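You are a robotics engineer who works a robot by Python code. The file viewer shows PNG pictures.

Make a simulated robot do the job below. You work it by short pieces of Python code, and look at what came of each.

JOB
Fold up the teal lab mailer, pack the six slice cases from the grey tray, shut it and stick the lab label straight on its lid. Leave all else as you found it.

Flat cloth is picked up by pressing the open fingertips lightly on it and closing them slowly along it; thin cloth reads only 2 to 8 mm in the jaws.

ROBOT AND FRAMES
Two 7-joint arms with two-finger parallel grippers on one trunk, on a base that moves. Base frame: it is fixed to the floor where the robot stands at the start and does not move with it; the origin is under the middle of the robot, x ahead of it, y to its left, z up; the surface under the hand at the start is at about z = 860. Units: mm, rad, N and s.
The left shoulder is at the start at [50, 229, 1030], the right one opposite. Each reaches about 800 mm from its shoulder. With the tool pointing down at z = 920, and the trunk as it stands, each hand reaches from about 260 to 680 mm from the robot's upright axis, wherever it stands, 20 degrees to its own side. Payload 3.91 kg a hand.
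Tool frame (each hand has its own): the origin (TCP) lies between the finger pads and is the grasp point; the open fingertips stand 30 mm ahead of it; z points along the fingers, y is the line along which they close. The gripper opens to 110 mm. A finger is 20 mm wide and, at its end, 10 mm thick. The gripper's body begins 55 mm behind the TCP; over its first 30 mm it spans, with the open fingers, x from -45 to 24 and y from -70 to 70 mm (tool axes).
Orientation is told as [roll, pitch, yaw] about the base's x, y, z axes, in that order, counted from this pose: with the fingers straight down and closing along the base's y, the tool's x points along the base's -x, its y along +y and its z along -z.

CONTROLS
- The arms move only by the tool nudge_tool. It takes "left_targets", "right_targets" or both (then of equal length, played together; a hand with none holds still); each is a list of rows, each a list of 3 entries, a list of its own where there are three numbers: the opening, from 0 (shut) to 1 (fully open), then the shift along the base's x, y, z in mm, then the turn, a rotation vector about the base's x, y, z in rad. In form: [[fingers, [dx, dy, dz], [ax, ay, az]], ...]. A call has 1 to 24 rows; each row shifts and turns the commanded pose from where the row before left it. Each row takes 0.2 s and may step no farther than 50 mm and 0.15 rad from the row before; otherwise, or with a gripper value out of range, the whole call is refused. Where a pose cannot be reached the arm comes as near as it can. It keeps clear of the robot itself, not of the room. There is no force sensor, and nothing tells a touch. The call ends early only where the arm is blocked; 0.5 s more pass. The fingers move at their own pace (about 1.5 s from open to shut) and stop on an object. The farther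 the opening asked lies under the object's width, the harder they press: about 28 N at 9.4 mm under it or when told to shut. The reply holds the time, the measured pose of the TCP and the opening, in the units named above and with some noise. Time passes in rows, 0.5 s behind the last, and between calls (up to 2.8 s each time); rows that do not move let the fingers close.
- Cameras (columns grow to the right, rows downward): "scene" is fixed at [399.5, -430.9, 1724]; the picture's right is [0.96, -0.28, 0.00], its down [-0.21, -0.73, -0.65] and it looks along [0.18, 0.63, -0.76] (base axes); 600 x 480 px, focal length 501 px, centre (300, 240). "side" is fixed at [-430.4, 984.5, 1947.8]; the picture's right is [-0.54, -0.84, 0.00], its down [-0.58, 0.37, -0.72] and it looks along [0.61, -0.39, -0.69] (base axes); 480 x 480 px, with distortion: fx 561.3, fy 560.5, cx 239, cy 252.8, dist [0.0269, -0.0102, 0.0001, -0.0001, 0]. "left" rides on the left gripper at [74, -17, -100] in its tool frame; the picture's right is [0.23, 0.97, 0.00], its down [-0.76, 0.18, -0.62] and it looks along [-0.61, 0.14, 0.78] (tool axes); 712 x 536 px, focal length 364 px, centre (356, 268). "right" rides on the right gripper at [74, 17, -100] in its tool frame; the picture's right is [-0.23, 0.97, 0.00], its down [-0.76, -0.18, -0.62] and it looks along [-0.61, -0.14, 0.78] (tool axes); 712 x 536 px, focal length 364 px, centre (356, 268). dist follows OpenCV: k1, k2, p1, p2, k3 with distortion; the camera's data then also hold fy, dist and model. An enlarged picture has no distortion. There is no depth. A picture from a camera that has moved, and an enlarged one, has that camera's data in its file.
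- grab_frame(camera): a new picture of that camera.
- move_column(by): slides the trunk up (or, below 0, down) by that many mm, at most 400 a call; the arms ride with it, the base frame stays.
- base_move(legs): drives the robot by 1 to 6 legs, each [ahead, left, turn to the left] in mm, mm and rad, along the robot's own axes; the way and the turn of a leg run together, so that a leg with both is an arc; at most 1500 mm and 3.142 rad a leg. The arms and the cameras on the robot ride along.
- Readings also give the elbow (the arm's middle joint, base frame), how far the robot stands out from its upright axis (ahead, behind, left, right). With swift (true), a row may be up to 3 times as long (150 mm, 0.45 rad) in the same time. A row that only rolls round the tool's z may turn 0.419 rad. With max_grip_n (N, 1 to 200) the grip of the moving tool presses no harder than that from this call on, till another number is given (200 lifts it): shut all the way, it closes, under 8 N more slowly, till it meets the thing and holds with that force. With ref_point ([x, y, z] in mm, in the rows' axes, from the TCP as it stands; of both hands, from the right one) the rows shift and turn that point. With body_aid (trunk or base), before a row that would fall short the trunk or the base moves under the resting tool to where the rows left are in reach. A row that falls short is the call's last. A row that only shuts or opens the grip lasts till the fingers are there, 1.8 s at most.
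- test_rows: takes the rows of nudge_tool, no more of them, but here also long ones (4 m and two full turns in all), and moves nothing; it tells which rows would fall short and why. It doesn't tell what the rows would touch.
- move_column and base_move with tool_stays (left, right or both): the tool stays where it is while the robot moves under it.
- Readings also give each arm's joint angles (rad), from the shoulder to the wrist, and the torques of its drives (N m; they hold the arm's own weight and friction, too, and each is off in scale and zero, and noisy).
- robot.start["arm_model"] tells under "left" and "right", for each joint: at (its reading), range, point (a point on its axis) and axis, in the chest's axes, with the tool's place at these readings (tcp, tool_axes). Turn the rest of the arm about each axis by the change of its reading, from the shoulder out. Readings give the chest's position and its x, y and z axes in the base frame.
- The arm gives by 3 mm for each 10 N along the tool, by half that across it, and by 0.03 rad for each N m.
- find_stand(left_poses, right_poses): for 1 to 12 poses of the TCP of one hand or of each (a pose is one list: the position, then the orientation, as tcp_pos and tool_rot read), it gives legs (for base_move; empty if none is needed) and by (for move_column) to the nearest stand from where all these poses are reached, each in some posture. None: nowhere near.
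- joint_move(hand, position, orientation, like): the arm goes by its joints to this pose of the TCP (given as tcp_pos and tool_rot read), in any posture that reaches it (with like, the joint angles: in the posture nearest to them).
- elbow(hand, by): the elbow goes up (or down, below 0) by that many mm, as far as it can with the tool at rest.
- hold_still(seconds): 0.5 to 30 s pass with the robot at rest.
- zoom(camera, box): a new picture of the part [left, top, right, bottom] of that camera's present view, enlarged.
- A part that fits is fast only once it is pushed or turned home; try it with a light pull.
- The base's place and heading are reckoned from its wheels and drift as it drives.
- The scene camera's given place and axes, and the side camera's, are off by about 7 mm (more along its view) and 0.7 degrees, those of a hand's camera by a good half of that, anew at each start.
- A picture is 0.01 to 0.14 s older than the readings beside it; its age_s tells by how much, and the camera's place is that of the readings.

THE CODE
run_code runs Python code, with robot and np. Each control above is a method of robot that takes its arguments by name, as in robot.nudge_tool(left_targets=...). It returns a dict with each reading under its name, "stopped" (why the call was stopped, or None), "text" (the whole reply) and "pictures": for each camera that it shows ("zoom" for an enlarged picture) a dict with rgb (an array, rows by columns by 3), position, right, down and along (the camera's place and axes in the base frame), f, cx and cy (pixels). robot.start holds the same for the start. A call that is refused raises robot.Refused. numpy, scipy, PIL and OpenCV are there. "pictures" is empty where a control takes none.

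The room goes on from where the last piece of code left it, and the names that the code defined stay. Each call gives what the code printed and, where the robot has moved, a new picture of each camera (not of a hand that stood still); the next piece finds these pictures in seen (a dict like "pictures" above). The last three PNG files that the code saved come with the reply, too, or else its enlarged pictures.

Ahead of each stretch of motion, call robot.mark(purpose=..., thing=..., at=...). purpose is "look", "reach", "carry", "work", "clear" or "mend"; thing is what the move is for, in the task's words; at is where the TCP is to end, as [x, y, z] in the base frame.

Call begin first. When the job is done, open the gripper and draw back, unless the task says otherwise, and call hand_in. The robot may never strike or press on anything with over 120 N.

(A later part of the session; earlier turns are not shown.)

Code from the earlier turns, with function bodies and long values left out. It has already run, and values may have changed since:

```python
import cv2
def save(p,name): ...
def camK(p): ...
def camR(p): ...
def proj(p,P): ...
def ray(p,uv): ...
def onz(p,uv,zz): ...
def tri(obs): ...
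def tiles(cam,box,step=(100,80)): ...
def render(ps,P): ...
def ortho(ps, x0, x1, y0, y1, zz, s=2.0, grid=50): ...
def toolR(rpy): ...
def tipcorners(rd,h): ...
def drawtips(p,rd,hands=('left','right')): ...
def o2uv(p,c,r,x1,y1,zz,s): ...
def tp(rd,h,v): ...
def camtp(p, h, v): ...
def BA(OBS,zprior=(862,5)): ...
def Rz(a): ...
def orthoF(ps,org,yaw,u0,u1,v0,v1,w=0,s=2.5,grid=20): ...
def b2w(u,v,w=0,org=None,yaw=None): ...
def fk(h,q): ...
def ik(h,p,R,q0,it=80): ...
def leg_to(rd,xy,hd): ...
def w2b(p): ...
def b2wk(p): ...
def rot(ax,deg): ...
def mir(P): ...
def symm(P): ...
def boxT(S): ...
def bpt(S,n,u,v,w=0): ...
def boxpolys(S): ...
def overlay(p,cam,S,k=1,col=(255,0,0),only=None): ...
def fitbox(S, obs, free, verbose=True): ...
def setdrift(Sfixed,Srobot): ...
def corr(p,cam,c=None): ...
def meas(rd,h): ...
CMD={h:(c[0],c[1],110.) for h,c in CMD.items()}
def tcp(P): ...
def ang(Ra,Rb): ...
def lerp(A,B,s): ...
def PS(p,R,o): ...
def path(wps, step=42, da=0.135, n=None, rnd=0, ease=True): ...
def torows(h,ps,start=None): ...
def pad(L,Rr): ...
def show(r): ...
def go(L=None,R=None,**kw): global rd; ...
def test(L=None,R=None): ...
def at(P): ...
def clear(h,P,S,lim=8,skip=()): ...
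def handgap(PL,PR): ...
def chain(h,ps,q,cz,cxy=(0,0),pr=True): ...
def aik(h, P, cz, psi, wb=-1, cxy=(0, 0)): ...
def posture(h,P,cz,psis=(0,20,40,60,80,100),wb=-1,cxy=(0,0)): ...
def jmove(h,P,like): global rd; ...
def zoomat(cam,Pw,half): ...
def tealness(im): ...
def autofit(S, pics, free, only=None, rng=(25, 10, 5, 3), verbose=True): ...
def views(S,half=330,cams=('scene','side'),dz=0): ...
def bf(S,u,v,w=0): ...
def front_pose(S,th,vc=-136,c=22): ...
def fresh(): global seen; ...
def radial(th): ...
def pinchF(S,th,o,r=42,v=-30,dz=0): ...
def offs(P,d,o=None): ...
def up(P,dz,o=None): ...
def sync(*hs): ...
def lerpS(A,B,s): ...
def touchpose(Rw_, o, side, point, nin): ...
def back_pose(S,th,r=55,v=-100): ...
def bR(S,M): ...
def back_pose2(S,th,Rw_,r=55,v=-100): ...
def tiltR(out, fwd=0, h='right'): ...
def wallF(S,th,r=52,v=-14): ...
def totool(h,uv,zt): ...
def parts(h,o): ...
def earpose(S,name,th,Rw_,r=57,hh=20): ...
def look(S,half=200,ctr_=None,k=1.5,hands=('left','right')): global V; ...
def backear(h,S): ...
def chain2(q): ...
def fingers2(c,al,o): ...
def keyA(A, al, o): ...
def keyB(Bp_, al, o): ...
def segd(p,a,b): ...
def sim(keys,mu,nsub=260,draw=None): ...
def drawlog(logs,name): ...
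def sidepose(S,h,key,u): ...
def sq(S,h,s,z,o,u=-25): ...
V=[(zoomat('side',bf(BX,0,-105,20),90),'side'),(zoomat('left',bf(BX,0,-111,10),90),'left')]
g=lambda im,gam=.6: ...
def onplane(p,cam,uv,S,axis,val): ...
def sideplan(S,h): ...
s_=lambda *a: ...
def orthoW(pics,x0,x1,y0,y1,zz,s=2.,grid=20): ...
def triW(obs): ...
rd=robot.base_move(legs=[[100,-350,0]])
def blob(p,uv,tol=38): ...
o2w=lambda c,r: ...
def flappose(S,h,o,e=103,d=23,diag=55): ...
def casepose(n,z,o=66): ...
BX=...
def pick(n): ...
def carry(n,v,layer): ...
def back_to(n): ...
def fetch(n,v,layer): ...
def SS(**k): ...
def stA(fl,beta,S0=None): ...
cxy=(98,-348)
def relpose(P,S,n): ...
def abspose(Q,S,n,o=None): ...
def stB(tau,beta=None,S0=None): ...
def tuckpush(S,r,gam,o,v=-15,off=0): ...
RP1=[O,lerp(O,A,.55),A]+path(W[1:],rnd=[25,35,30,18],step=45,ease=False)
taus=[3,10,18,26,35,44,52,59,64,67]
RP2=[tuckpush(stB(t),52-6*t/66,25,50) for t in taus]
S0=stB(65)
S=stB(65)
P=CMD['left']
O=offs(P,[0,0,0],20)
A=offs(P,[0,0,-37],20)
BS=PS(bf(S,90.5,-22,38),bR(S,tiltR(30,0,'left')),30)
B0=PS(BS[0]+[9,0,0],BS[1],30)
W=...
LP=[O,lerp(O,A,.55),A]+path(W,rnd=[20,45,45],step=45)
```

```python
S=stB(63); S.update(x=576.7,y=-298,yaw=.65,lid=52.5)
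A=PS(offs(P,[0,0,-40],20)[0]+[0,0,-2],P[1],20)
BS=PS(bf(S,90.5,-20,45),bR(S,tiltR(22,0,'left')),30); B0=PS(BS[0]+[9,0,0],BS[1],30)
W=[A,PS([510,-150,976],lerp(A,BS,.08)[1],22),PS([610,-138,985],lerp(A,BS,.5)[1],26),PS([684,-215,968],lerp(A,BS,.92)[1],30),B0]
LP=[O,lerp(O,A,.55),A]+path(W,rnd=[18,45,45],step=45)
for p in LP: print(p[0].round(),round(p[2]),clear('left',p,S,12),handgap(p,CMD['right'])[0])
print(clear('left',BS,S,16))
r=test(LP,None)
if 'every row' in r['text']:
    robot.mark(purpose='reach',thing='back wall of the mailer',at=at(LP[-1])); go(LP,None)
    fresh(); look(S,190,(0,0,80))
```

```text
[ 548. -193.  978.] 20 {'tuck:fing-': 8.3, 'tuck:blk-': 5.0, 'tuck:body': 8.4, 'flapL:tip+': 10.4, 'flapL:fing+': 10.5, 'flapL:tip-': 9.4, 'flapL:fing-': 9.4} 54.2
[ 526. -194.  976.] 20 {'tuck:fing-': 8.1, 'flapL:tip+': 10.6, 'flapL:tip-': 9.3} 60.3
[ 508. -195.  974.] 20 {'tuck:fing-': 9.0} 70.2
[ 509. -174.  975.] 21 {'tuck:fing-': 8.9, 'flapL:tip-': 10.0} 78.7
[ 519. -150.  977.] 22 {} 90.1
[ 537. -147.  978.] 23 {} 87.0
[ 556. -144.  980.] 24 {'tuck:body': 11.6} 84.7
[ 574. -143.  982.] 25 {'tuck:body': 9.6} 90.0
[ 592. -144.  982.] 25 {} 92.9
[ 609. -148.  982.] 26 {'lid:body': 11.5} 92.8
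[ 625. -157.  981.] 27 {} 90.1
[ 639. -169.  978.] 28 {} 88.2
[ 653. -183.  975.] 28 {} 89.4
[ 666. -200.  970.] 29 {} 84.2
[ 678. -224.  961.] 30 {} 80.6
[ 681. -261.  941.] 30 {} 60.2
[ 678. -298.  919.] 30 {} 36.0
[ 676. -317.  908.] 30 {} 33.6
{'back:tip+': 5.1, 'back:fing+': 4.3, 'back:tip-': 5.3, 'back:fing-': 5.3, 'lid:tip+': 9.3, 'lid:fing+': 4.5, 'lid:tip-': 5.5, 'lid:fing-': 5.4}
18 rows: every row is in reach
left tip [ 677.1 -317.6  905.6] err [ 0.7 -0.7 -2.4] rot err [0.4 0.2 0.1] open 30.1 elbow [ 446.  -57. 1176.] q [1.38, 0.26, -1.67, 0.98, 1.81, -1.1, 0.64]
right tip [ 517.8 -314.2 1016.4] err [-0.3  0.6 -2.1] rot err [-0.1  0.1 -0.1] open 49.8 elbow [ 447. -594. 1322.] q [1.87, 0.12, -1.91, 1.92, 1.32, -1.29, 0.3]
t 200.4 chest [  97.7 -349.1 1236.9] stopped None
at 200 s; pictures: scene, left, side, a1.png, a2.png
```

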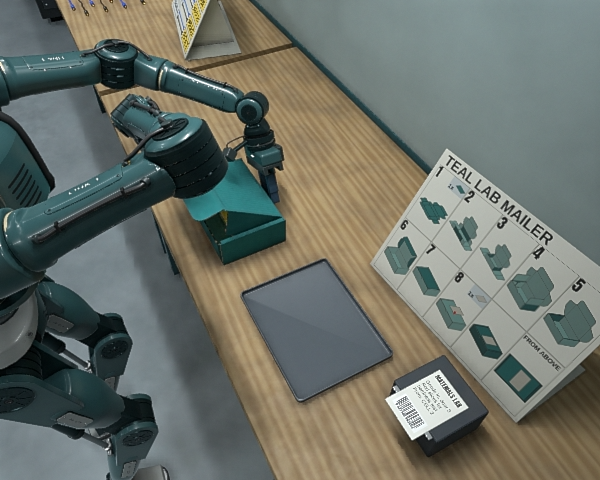

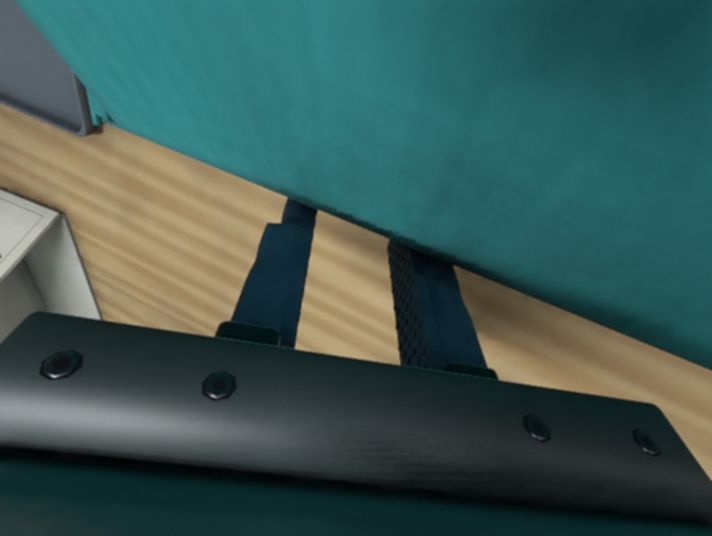

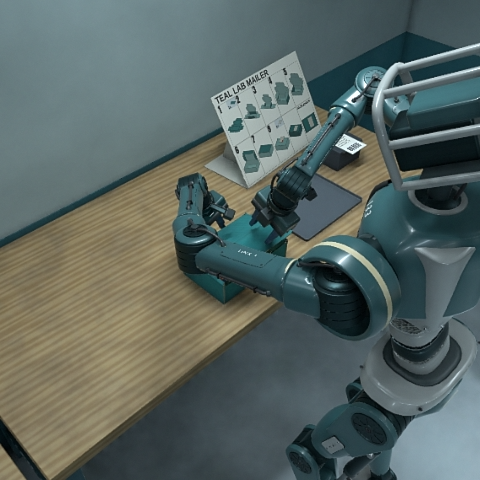

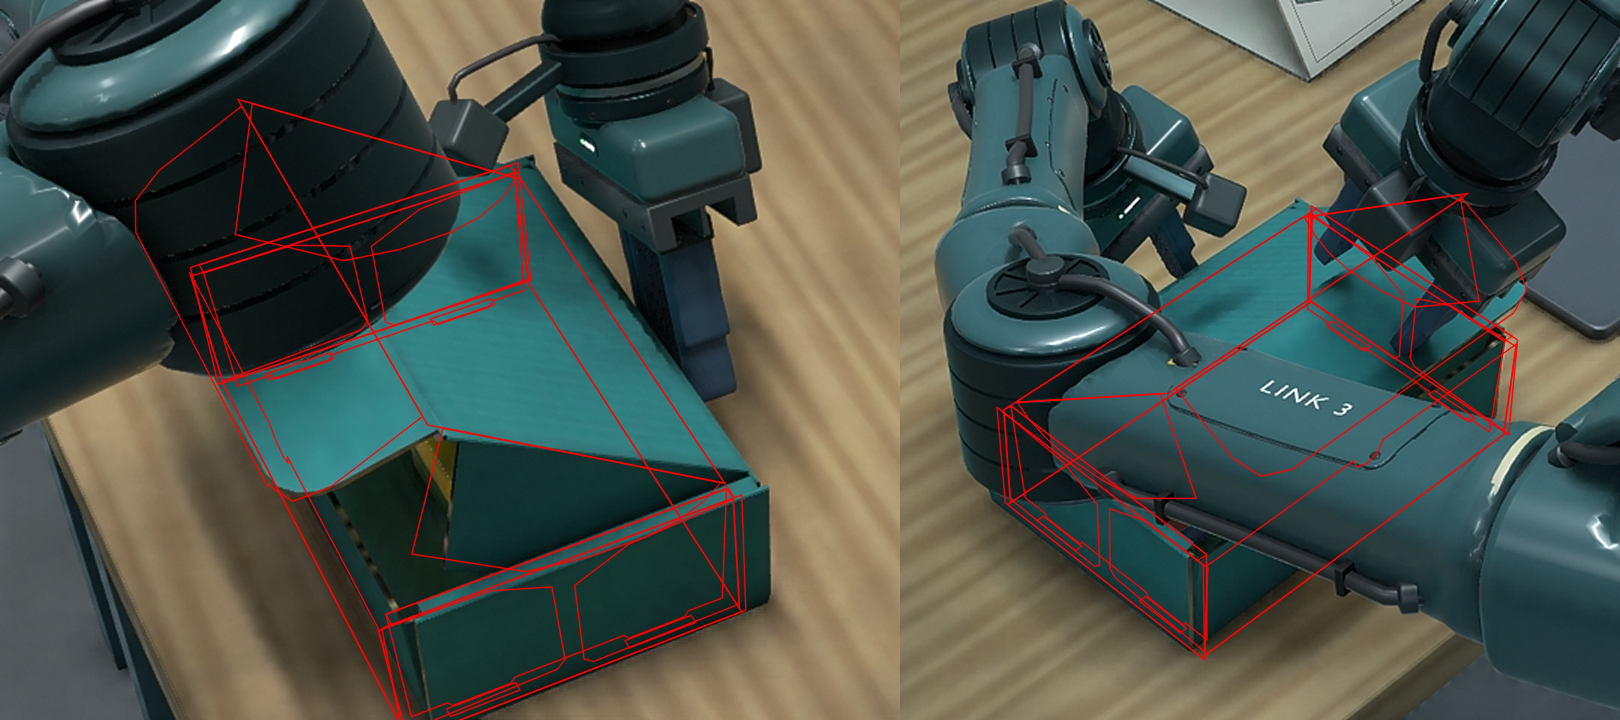

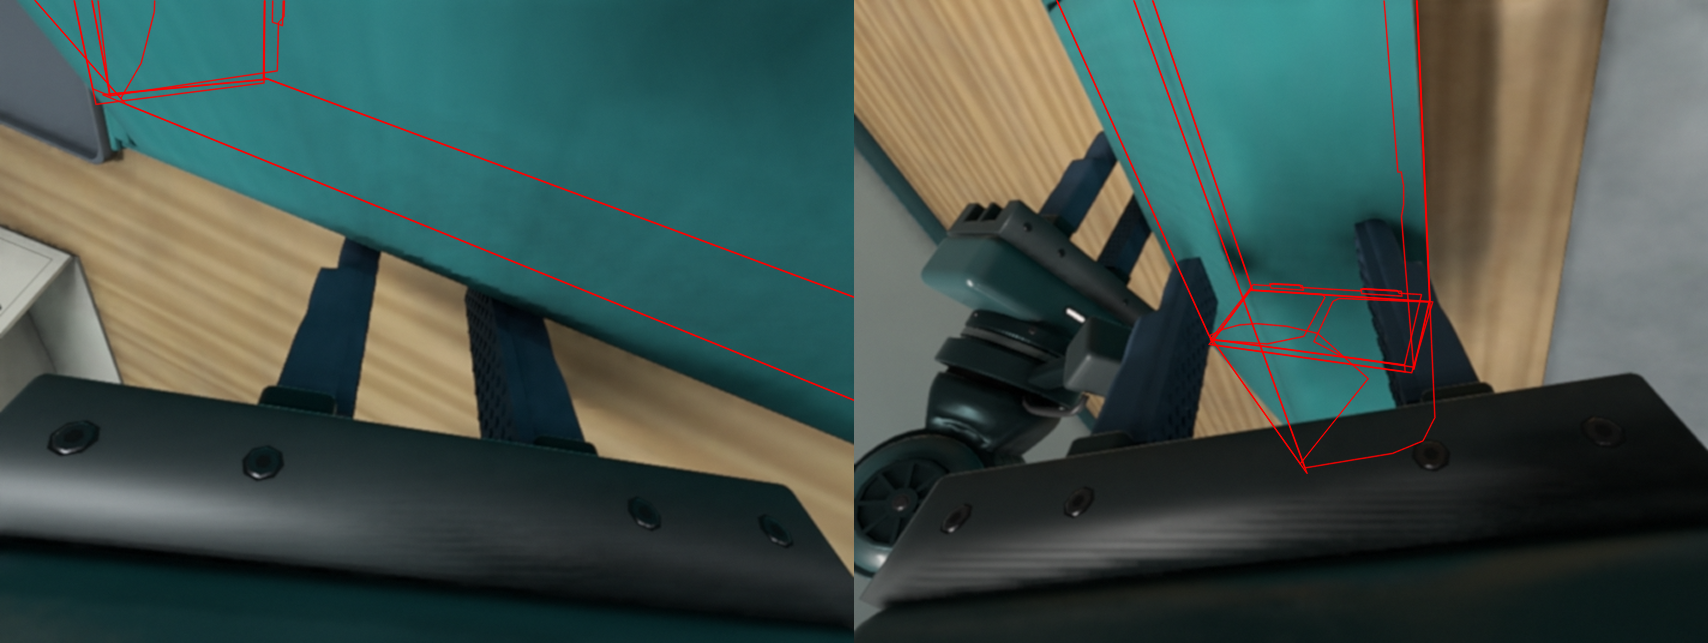

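```python
S0=dict(S); S0.update(x=589,y=-297,yaw=1,lid=55,tuck=48)
HP=[(seen[h],h) for h in('left','right')]
S1=autofit(S0,V+HP,['x','y','yaw','lid','back','tuck'],only=['lid','tuck','back','outL','outR','brL','brR'],rng=(8,5,3))
save(np.hstack([overlay(p,c,S1,1.6) for p,c in V]),'a1.png'); save(np.hstack([overlay(seen[h],h,S1,1.2) for h in('left','right')]),'a2.png')
print(clear('left',meas(rd,'left'),S1,10),clear('right',meas(rd,'right'),S1,12))
```

```text
{'x': 586.24, 'y': -297.92, 'yaw': 2.11, 'lid': 57.42, 'back': 90.37, 'tuck': 44.73} n 122 med 0.47
{'back:tip+': 4.7, 'back:fing+': 4.1, 'back:tip-': 4.0, 'back:fing-': 3.5, 'lid:fing+': 4.3, 'lid:tip-': 4.3, 'lid:fing-': 3.5} {'tuck:tip+': -0.4}
at 200 s; pictures: a1.png, a2.png
```

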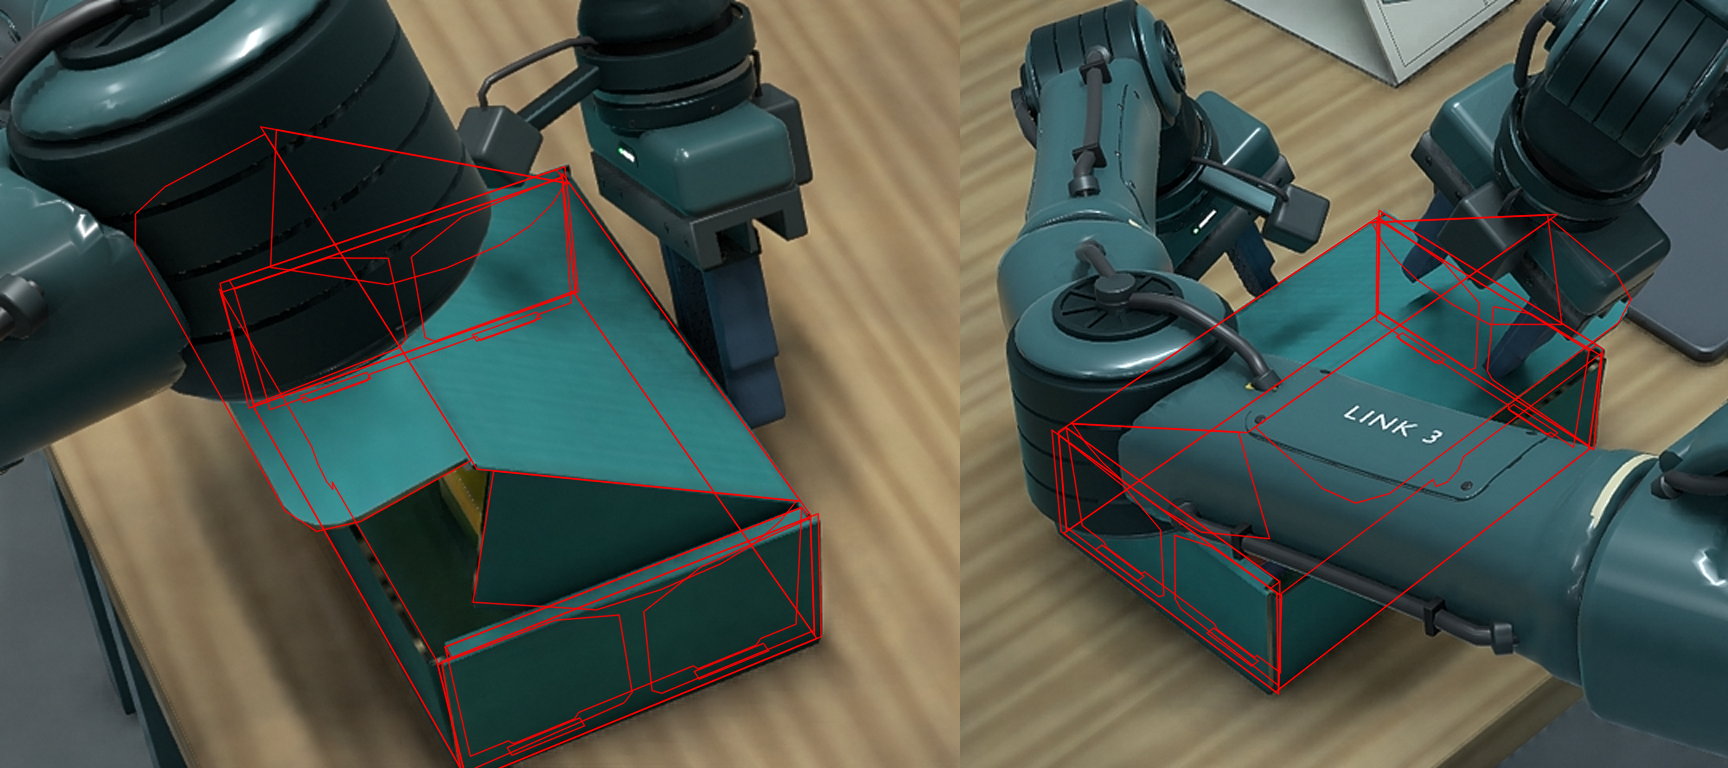

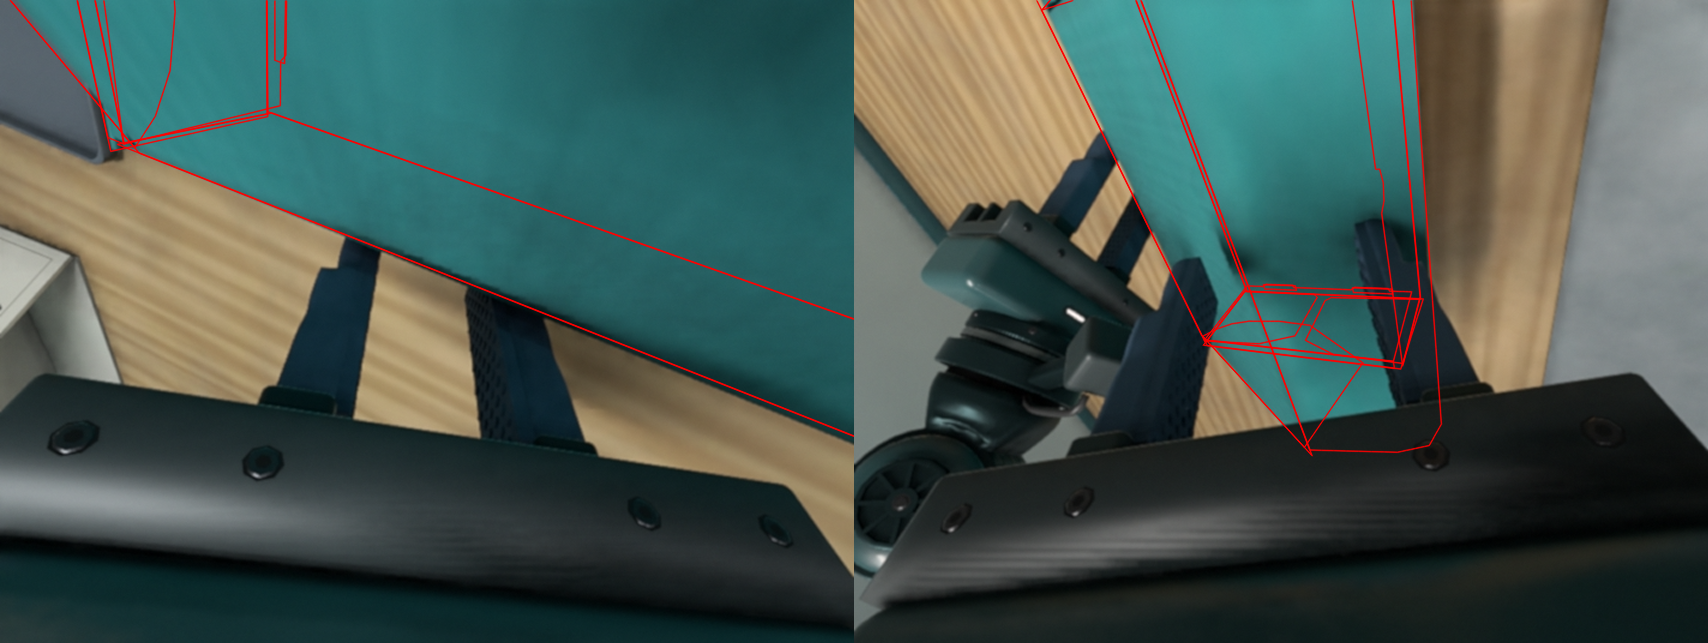

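```python
BX.update(x=586,y=-298,yaw=1.5,back=88.7,front=87.5,flapL=91,flapR=91)
v0=(meas(rd,'right')[0][1]-BX['y'])+1.5; print(v0)
seq=[(47,57.8,50,25),(54,57.3,48.5,24),(62,56.7,47,22.5),(70,56.2,45.5,21),(78,55.7,44,19.5),(86,55.3,42.5,18),(93,55,41,17),(98,55,40,16),(103,55,38.5,15),(107,55,37,14)]
RP=[tuckpush(stB(t,b),r,gm,50,v=v0) for t,b,r,gm in seq]
print(CMD['right'][0].round(1))
for s,p in zip(seq,RP):
    S_=stB(s[0],s[1]); print(s,p[0].round(1),clear('right',p,S_,12),handgap(CMD['left'],p),'tuck tip',(boxT(S_)['tuck'][0]@np.array([361,0,-2.7])+boxT(S_)['tuck'][1]).round(1))
print('front rim',(boxT(BX)['front'][0]@np.array([-147,0,0])+boxT(BX)['front'][1]).round(1))
test(None,RP);
```

```text
-14.689561982454677
[ 518.1 -314.8 1018.5]
(47, 57.8, 50, 25) [ 515.9 -314.5 1016.7] {'tuck:tip+': 2.6} (35.9, 'cam', 'tip-') tuck tip [ 474.  -300.9  999.4]
(54, 57.3, 48.5, 24) [ 519.8 -314.4 1011.8] {'lid:tip-': 8.5, 'tuck:tip+': 2.8, 'tuck:tip-': 8.5} (31.9, 'cam', 'tip-') tuck tip [ 476.7 -300.9  993.4]
(62, 56.7, 47, 22.5) [ 524.4 -314.3 1007.5] {'lid:tip-': 5.9, 'tuck:tip+': 3.0, 'tuck:tip-': 7.9} (27.9, 'cam', 'tip-') tuck tip [ 480.8 -300.8  986.9]
(70, 56.2, 45.5, 21) [ 529.2 -314.2 1003.9] {'lid:tip-': 3.8, 'tuck:tip+': 2.7, 'tuck:tip-': 10.1} (24.6, 'cam', 'tip-') tuck tip [ 485.8 -300.6  980.7]
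(78, 55.7, 44, 19.5) [ 534.3 -314.  1000.8] {'lid:tip-': 2.3, 'tuck:tip+': 2.6} (19.1, 'cam', 'fing-') tuck tip [ 491.7 -300.5  975. ]
(86, 55.3, 42.5, 18) [ 539.4 -313.9  998.1] {'lid:tip-': 2.1, 'tuck:tip+': 2.9} (13.3, 'cam', 'fing-') tuck tip [ 498.4 -300.3  969.8]
(93, 55, 41, 17) [ 544.1 -313.8  996.4] {'lid:tip-': 2.5, 'tuck:tip+': 3.3} (7.6, 'cam', 'fing-') tuck tip [ 504.9 -300.1  965.8]
(98, 55, 40, 16) [ 547.3 -313.7  994.8] {'lid:tip-': 2.3, 'tuck:tip+': 2.8} (3.7, 'cam', 'fing-') tuck tip [ 509.7 -300.   962.8]
(103, 55, 38.5, 15) [ 550.7 -313.6  993.9] {'lid:tip-': 3.4, 'tuck:tip+': 2.4} (0.3, 'cam', 'fing-') tuck tip [ 514.7 -299.9  960.2]
(107, 55, 37, 14) [ 553.4 -313.5  993.5] {'lid:tip-': 4.5, 'tuck:tip+': 2.4} (-2.8, 'cam', 'fing-') tuck tip [ 518.9 -299.8  958.5]
front rim [ 506.9 -300.1  933.9]
10 rows: every row is in reach
at 200 s; pictures: scene, side
```

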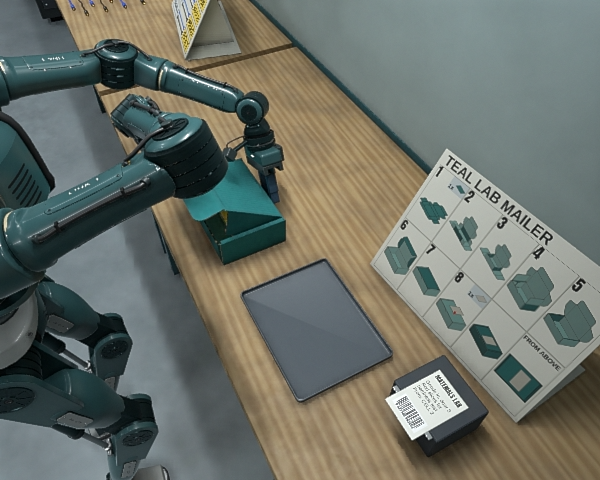

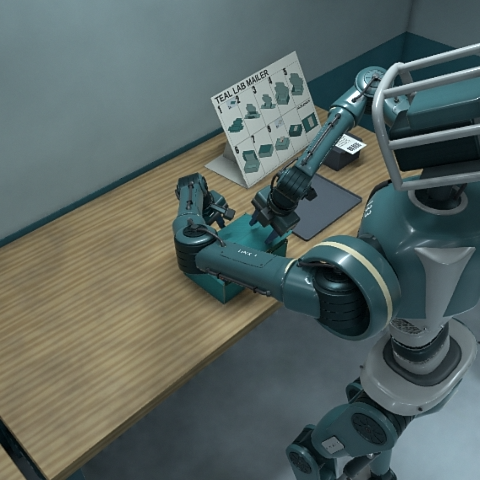

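```python
seq=[(48,57.8,50,25),(55,57.5,48.5,25),(63,57.2,47,25),(71,56.9,45.5,25),(79,56.6,44,25),(87,56.3,42.5,24.5),(94,56,41,24),(100,56,39.5,23),(105,56,38,22),(108,56,37,21)]
RP=[tuckpush(stB(t,b),r,gm,50,v=v0) for t,b,r,gm in seq]
L1=PS(CMD['left'][0]+[-.5,-3,3],bR(BX,tiltR(35,0,'left')),30)
LP=path([CMD['left'],L1],n=4); LP+=[L1]*(len(RP)-4)
for s,p,l in zip(seq,RP,LP):
    S_=stB(s[0],s[1]); print(s,p[0].round(1),clear('right',p,S_,12),handgap(l,p),{k:v for k,v in clear('left',l,S_,20).items() if 'tip' not in k and 'fing' not in k})
test(LP,RP);
```

```text
(48, 57.8, 50, 25) [ 516.1 -314.5 1015.7] {'tuck:tip+': 2.6} (35.6, 'cam', 'tip-') {'lid:body': 18.7}
(55, 57.5, 48.5, 25) [ 519.6 -314.4 1010.8] {'lid:tip-': 8.3, 'tuck:tip+': 2.8, 'tuck:tip-': 8.3} (32.9, 'cam', 'tip-') {'lid:blk+': 17.4, 'lid:body': 13.4}
(63, 57.2, 47, 25) [ 523.8 -314.3 1006.4] {'lid:tip-': 6.2, 'tuck:tip+': 2.9, 'tuck:tip-': 7.9} (32.1, 'cam', 'tip-') {'back:blk+': 17.2, 'back:body': 17.1, 'lid:blk+': 14.1, 'lid:body': 8.2, 'lid:cam': 18.8}
(71, 56.9, 45.5, 25) [ 528.2 -314.2 1003. ] {'lid:tip-': 5.2, 'tuck:tip+': 2.7, 'tuck:tip-': 9.8} (31.2, 'cam', 'tip-') {'back:blk+': 15.2, 'back:body': 14.0, 'lid:blk+': 12.1, 'lid:body': 5.7, 'lid:cam': 16.6}
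(79, 56.6, 44, 25) [ 533.  -314.1 1000.2] {'lid:tip-': 5.0, 'tuck:tip+': 2.6} (28.7, 'cam', 'tip-') {'back:blk+': 15.2, 'back:body': 14.0, 'lid:blk+': 12.1, 'lid:body': 5.6, 'lid:cam': 16.1}
(87, 56.3, 42.5, 24.5) [ 538.  -314.   997.9] {'lid:tip-': 5.0, 'tuck:tip+': 3.1} (26.0, 'cam', 'tip-') {'back:blk+': 15.2, 'back:body': 14.0, 'lid:blk+': 12.0, 'lid:body': 5.5, 'lid:cam': 15.5}
(94, 56, 41, 24) [ 542.8 -313.8  996.7] {'lid:tip-': 5.9, 'tuck:tip+': 3.1} (23.0, 'cam', 'fing-') {'back:blk+': 15.2, 'back:body': 14.0, 'lid:blk+': 12.0, 'lid:body': 5.4, 'lid:cam': 14.9}
(100, 56, 39.5, 23) [ 546.8 -313.7  995.3] {'lid:tip-': 6.6, 'tuck:tip+': 2.5} (20.2, 'cam', 'fing-') {'back:blk+': 15.2, 'back:body': 14.0, 'lid:blk+': 12.0, 'lid:body': 5.4, 'lid:cam': 14.9}
(105, 56, 38, 22) [ 550.2 -313.6  994.6] {'lid:tip-': 7.3, 'tuck:tip+': 2.3} (18.6, 'cam', 'fing-') {'back:blk+': 15.2, 'back:body': 14.0, 'lid:blk+': 12.0, 'lid:body': 5.4, 'lid:cam': 14.9}
(108, 56, 37, 21) [ 552.2 -313.6  994.2] {'lid:tip-': 8.2, 'tuck:tip+': 2.5} (18.0, 'cam', 'fing-') {'back:blk+': 15.2, 'back:body': 14.0, 'lid:blk+': 12.0, 'lid:body': 5.4, 'lid:cam': 14.9}
10 rows: every row is in reach
at 200 s; pictures: scene, side
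```

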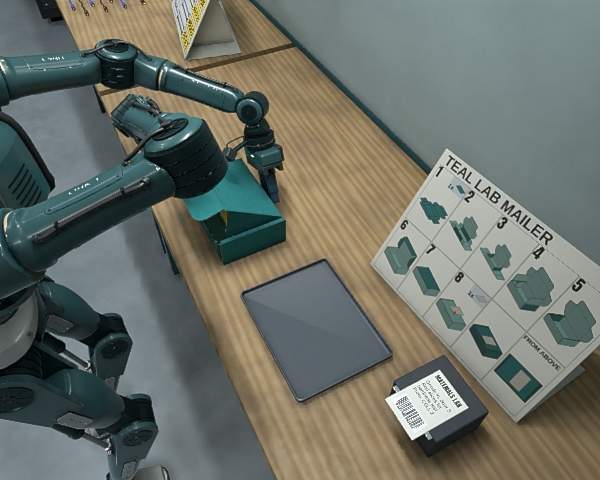

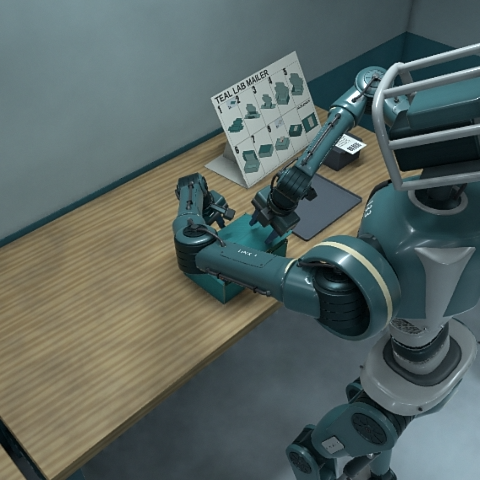

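```python
L1=PS(CMD['left'][0]+[-.5,0,4],bR(BX,tiltR(30,0,'left')),30)
LP=path([CMD['left'],L1],n=3); LP+=[L1]*(len(RP)-3)
print(handgap(L1,RP[-1]),clear('left',L1,stB(108,56),12))
robot.mark(purpose='work',thing='tuck flap of the mailer lid',at=at(RP[-1])); go(LP,RP)
S=stB(107,56.5); fresh(); look(S,170,(0,0,70))
```

```text
(10.3, 'cam', 'fing-') {'back:tip+': 2.0, 'back:fing+': 0.8, 'back:tip-': 1.8, 'back:fing-': 7.2, 'lid:tip+': 7.2, 'lid:fing+': 0.8, 'lid:tip-': 1.8, 'lid:fing-': 6.6}
left tip [ 677.9 -315.2  912.9] err [2.  1.8 0.9] rot err [ 0.5 -0.3  0.4] open 30.1 elbow [ 439.  -37. 1166.] q [1.33, 0.34, -1.6, 1.03, 1.86, -1.04, 0.57]
right tip [ 548.7 -312.5  991.8] err [-3.5  1.1 -2.4] rot err [-0.1  0.4 -0.2] open 50.3 elbow [ 455. -597. 1300.] q [1.8, 0.13, -1.93, 1.76, 1.36, -1.23, 0.11]
t 202.8 chest [  97.8 -349.  1236.9] stopped None
at 203 s; pictures: scene, right, left, side, a1.png, a2.png
```

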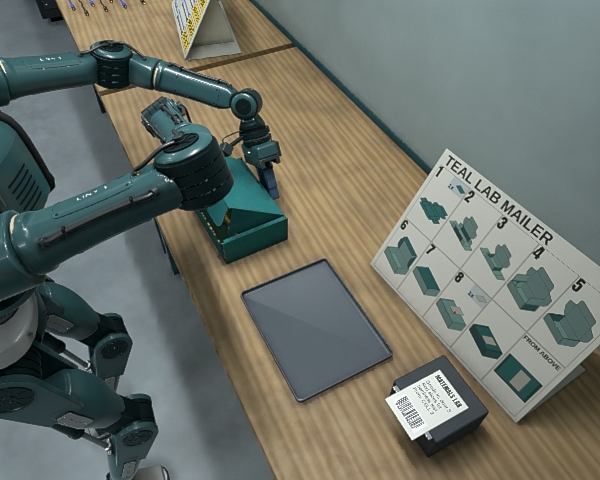

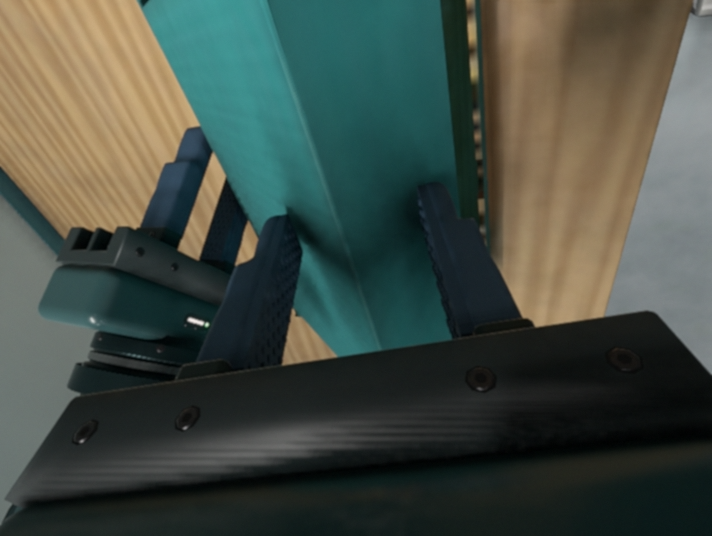

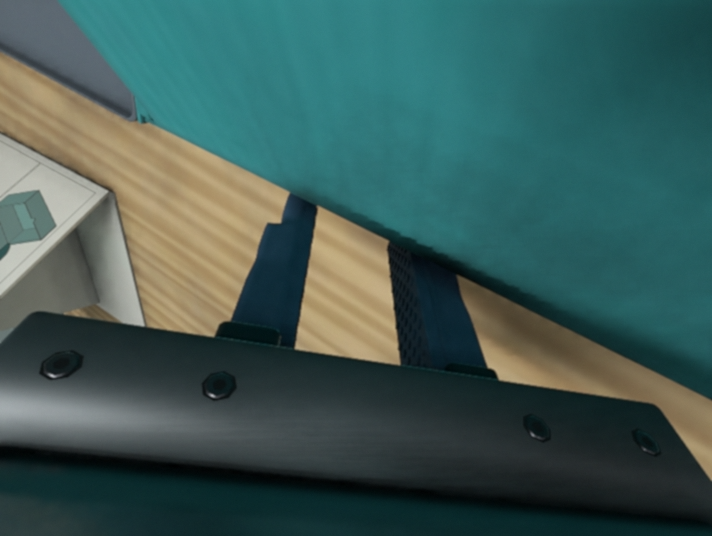

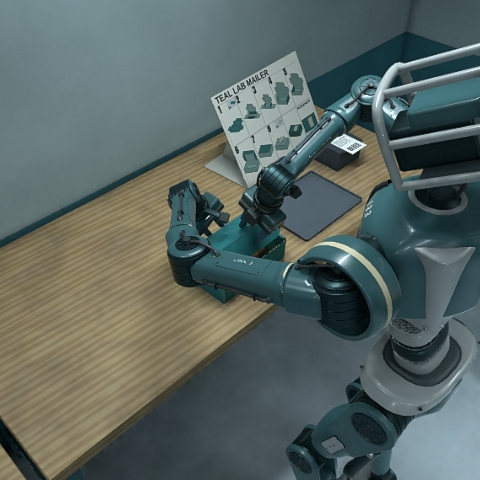

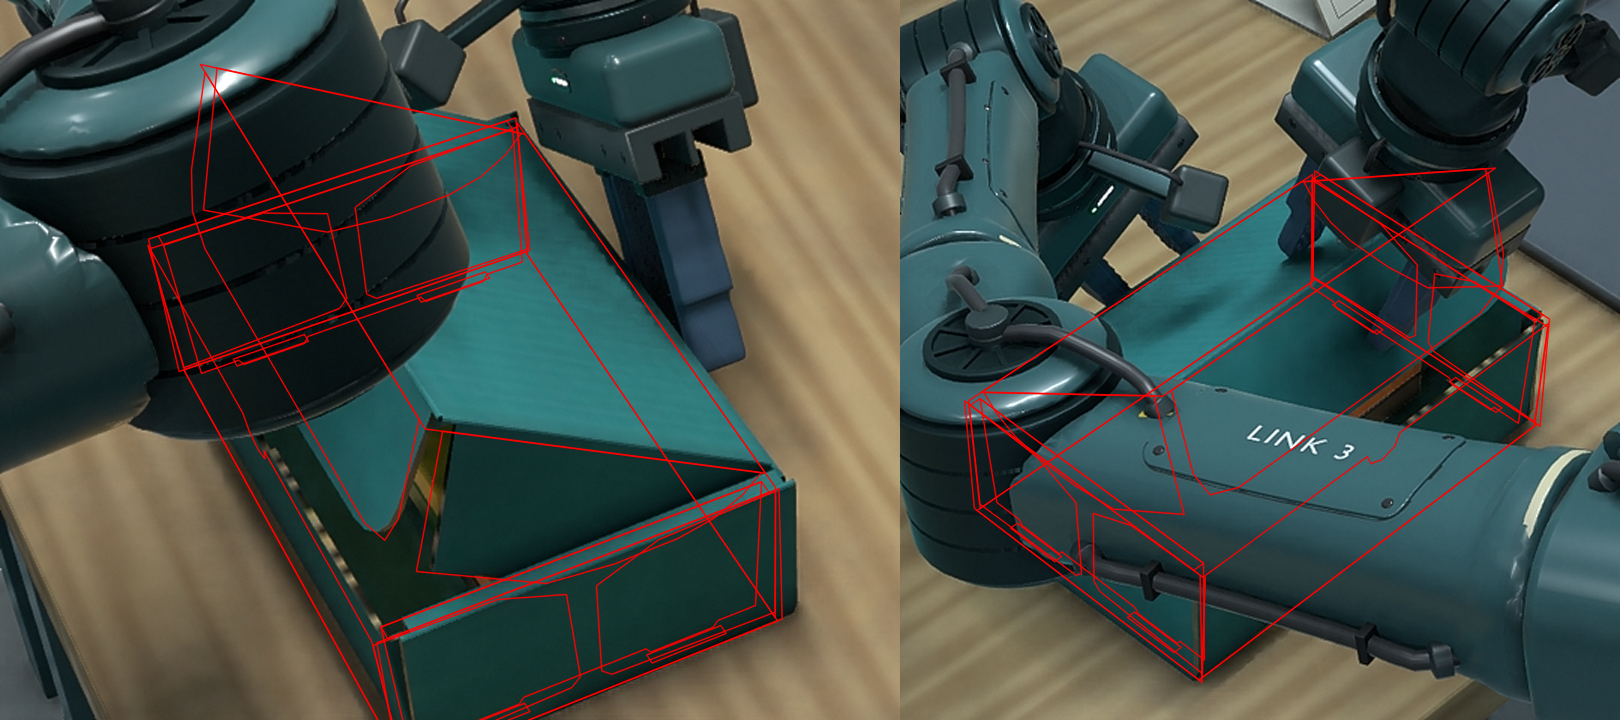

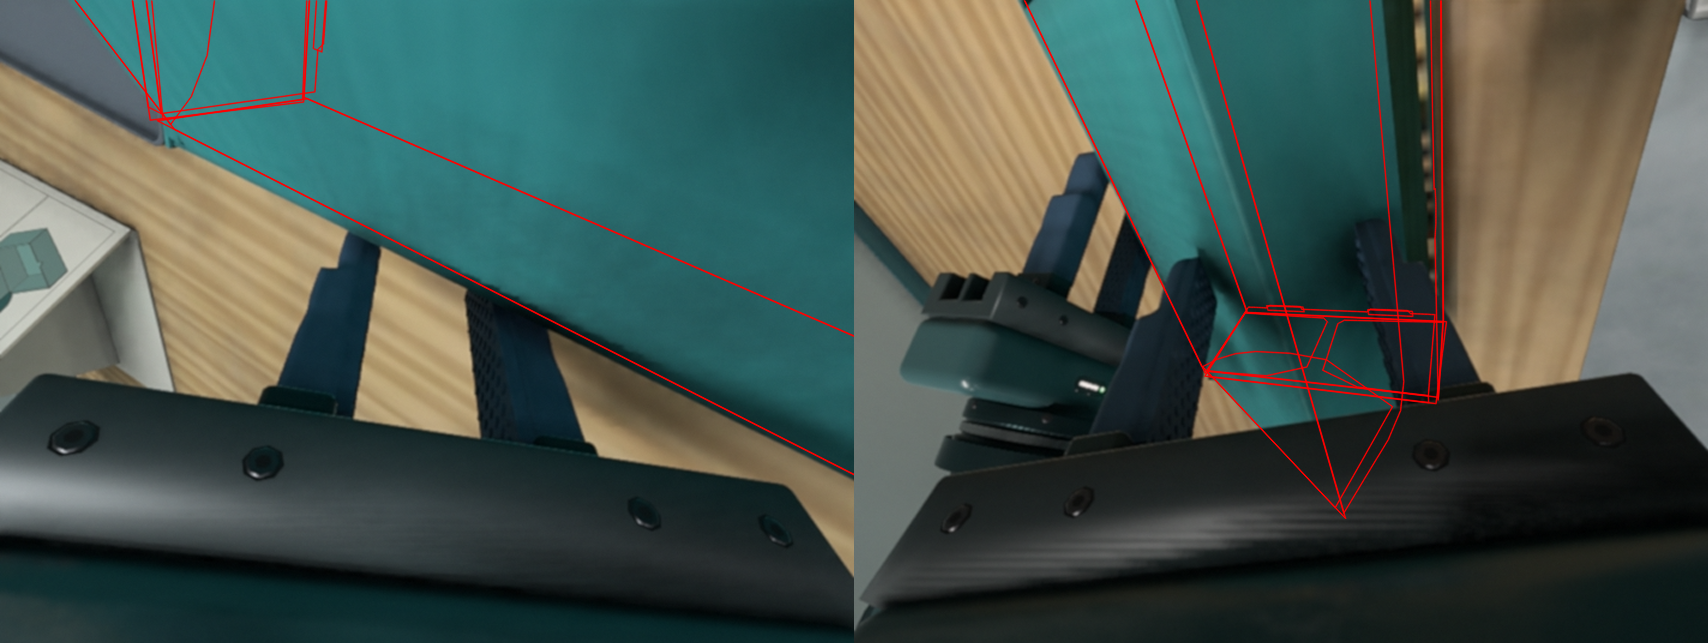

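```python
S0=stB(100,55.5); S0.update(x=589.5,y=-297.5,yaw=2.6,back=89.3,lid=56.2)
HP=[(seen[h],h) for h in('left','right')]
S1=autofit(S0,V+HP,['x','y','yaw','back'],only=['lid','back','outL','outR','brL','brR'],rng=(5,3))
zs=[(zoomat('scene',bf(S0,-60,-80,90),75),'scene'),(zoomat('side',bf(S0,-60,-70,90),80),'side')]
save(np.hstack([overlay(p,c,S0,1.6) for p,c in zs]),'a1.png')
save(np.hstack([cv2.resize(g(p['rgb']),None,fx=1.6,fy=1.6,interpolation=cv2.INTER_CUBIC) for p,c in zs]),'a2.png')
zr=robot.zoom(camera='right',box=[230,0,530,260])['pictures']['zoom']
save(np.hstack([overlay(zr,'right',S0,1.3),cv2.resize(g(zr['rgb']),None,fx=1.3,fy=1.3)]),'a3.png')
```

```text
{'x': 590.0, 'y': -297.05, 'yaw': 3.29, 'back': 90.31} n 101 med 0.31
at 203 s; pictures: a1.png, a2.png, a3.png
```

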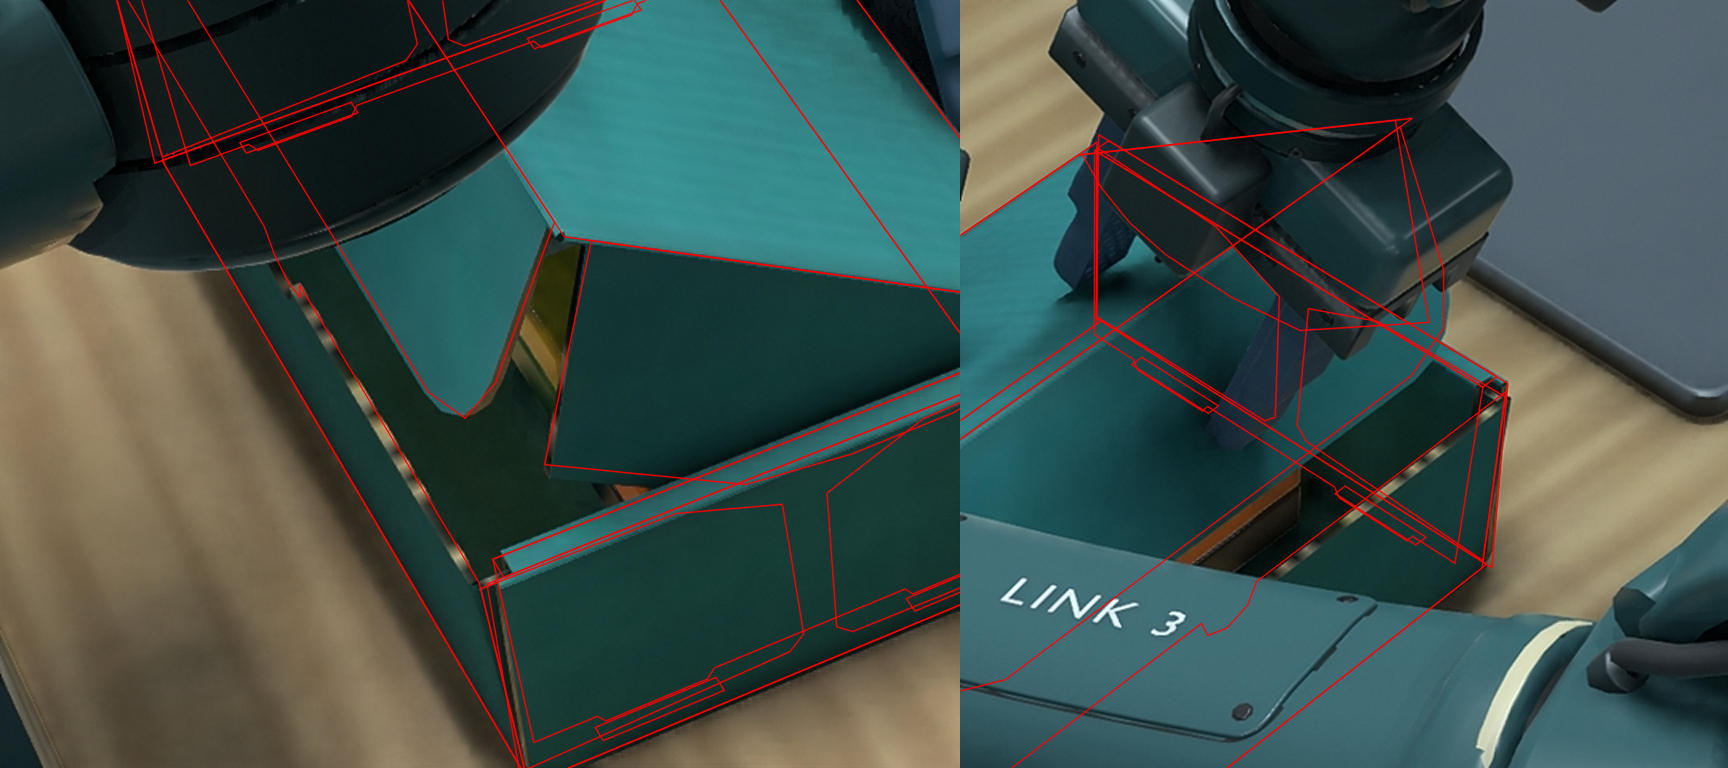

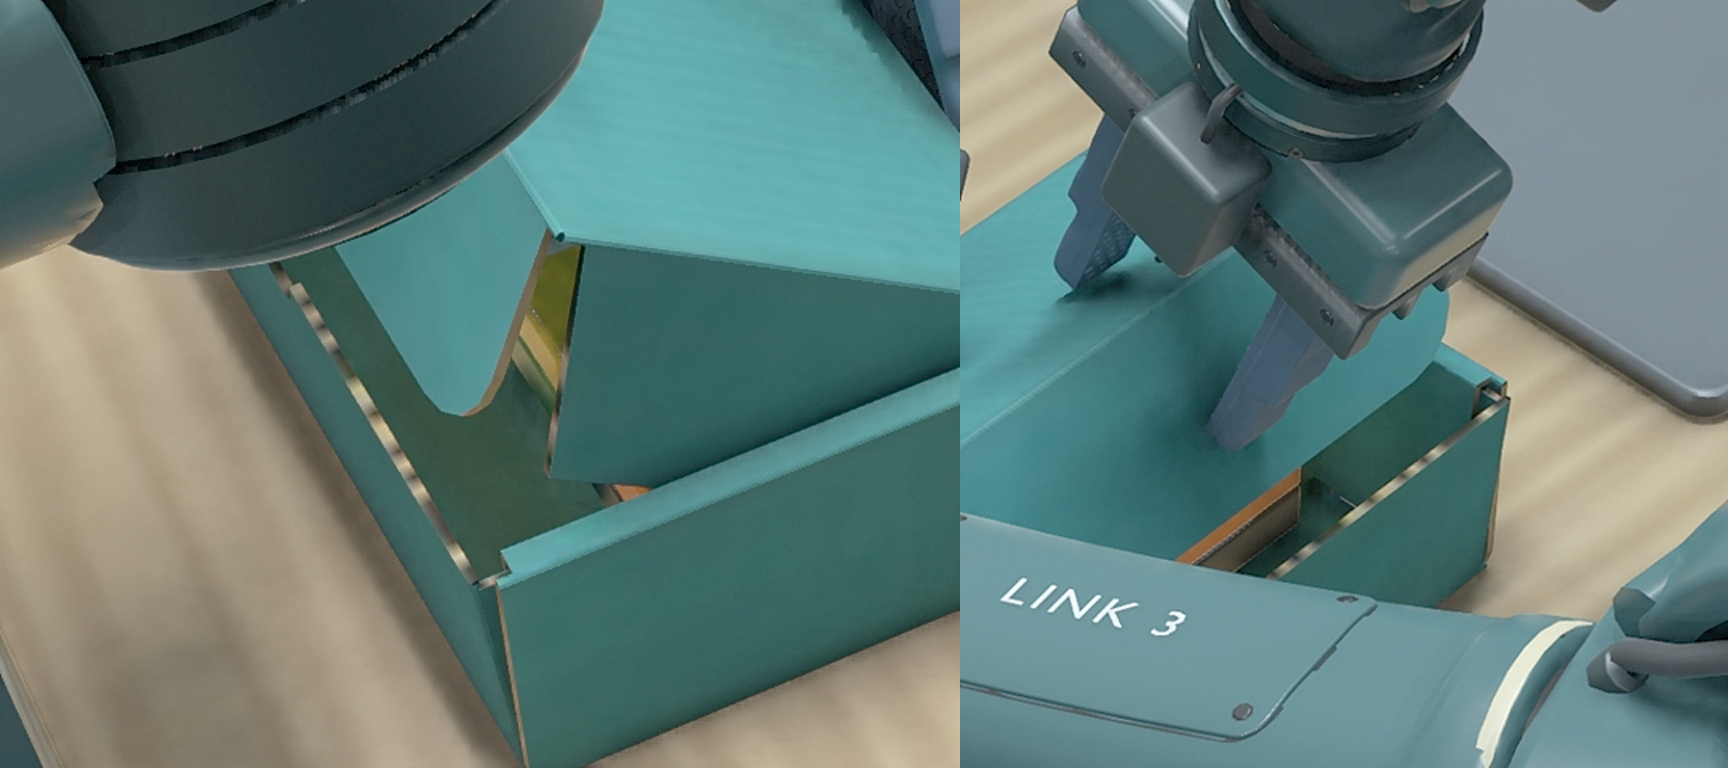

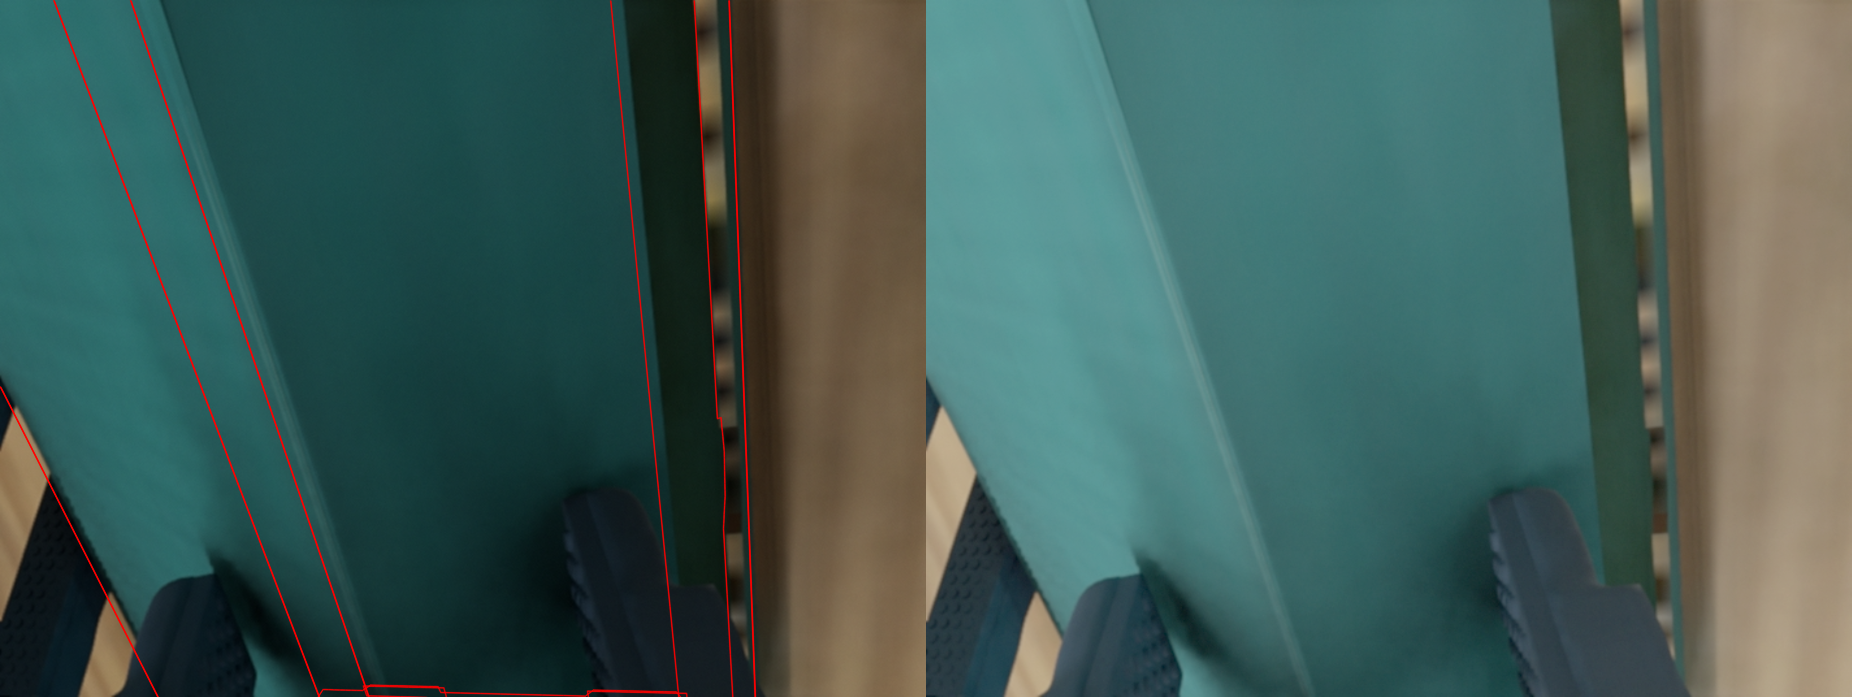

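```python
BX.update(x=589.5,y=-297.5,yaw=2.7,back=89.3,front=87.5)
S0=stB(100,55.5); M=meas(rd,'right')
def corner(P,side,inner=True): return P[0]+P[1]@np.array([0,side*(P[2]/2+(0 if inner else 9)),0])
def inpanel(S,n,p): R,t=boxT(S)[n]; return R.T@(p-t)
print('A',inpanel(S0,'tuck',corner(M,1))-[296,0,0],'B',inpanel(S0,'lid',corner(M,-1))-[296,0,0])
nin=boxT(stB(103,55.5))['tuck'][0][:,2]; nl=boxT(S0)['lid'][0][:,2]
C=CMD['right']; C1=PS(C[0]+4.6*nin,C[1],50)
Q=relpose(C1,S0,'lid')
betas=[55.5,58,61.5,65,68.5,71.5,73]
RP=[abspose(Q,stB(106,b),'lid') for b in betas]
err=M[0]-C[0]
for b,p in zip(betas,RP):
    pm=PS(p[0]+err,p[1],50); S_=stB(106,b)
    print(b,p[0].round(1),'A',(inpanel(S_,'tuck',corner(pm,1))-[296,0,0]).round(1),'B',(inpanel(S_,'lid',corner(pm,-1))-[296,0,0]).round(1),'Alow',inpanel(S_,'base',corner(pm,1,False)).round(1),'tip',inpanel(S_,'base',boxT(S_)['tuck'][0]@np.array([361,0,-2.7])+boxT(S_)['tuck'][1]).round(1),clear('right',pm,S_,10,skip=['lid','tuck']),handgap(CMD['left'],p)[0])
test(None,RP);
```

```text
A [ 40.14034685 -12.52338784  -2.65353416] B [-33.10648015 -13.61834847  -1.26839433]
55.5 [ 556.5 -313.4  992.5] A [ 39.9 -12.6  -2. ] B [-37.4 -13.6  -2.3] Alow [-68.9 -12.4 115. ] tip [-69.1   0.   94.6] {} 10.1
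58 [ 554.1 -313.5  987.7] A [ 39.8 -12.6  -2.2] B [-37.2 -13.6  -2.3] Alow [-70.8 -12.4 108.7] tip [-70.   -0.   88.2] {} 10.7
61.5 [ 551.  -313.6  980.7] A [ 39.6 -12.6  -2.4] B [-37.  -13.6  -2.5] Alow [-73.  -12.4  99.8] tip [-70.8   0.   79.2] {} 14.9
65 [ 548.4 -313.8  973.5] A [ 39.5 -12.6  -2.5] B [-36.7 -13.6  -2.6] Alow [-74.6 -12.4  90.8] tip [-71.   -0.   70.2] {} 21.2
68.5 [ 546.2 -313.9  966.2] A [ 39.3 -12.6  -2.7] B [-36.5 -13.6  -2.7] Alow [-75.7 -12.4  81.8] tip [-70.7   0.   61.2] {} 28.3
71.5 [ 544.7 -313.9  959.8] A [ 39.1 -12.6  -2.9] B [-36.3 -13.6  -2.8] Alow [-76.2 -12.4  73.9] tip [-70.   -0.   53.5] {'front:tip+': 3.1} 34.7
73 [ 544.  -314.   956.6] A [ 39.  -12.6  -2.9] B [-36.3 -13.6  -2.9] Alow [-76.3 -12.4  70. ] tip [-69.5   0.   49.6] {'front:tip+': 0.5} 37.9
7 rows: every row is in reach
at 203 s; pictures: scene, side
```

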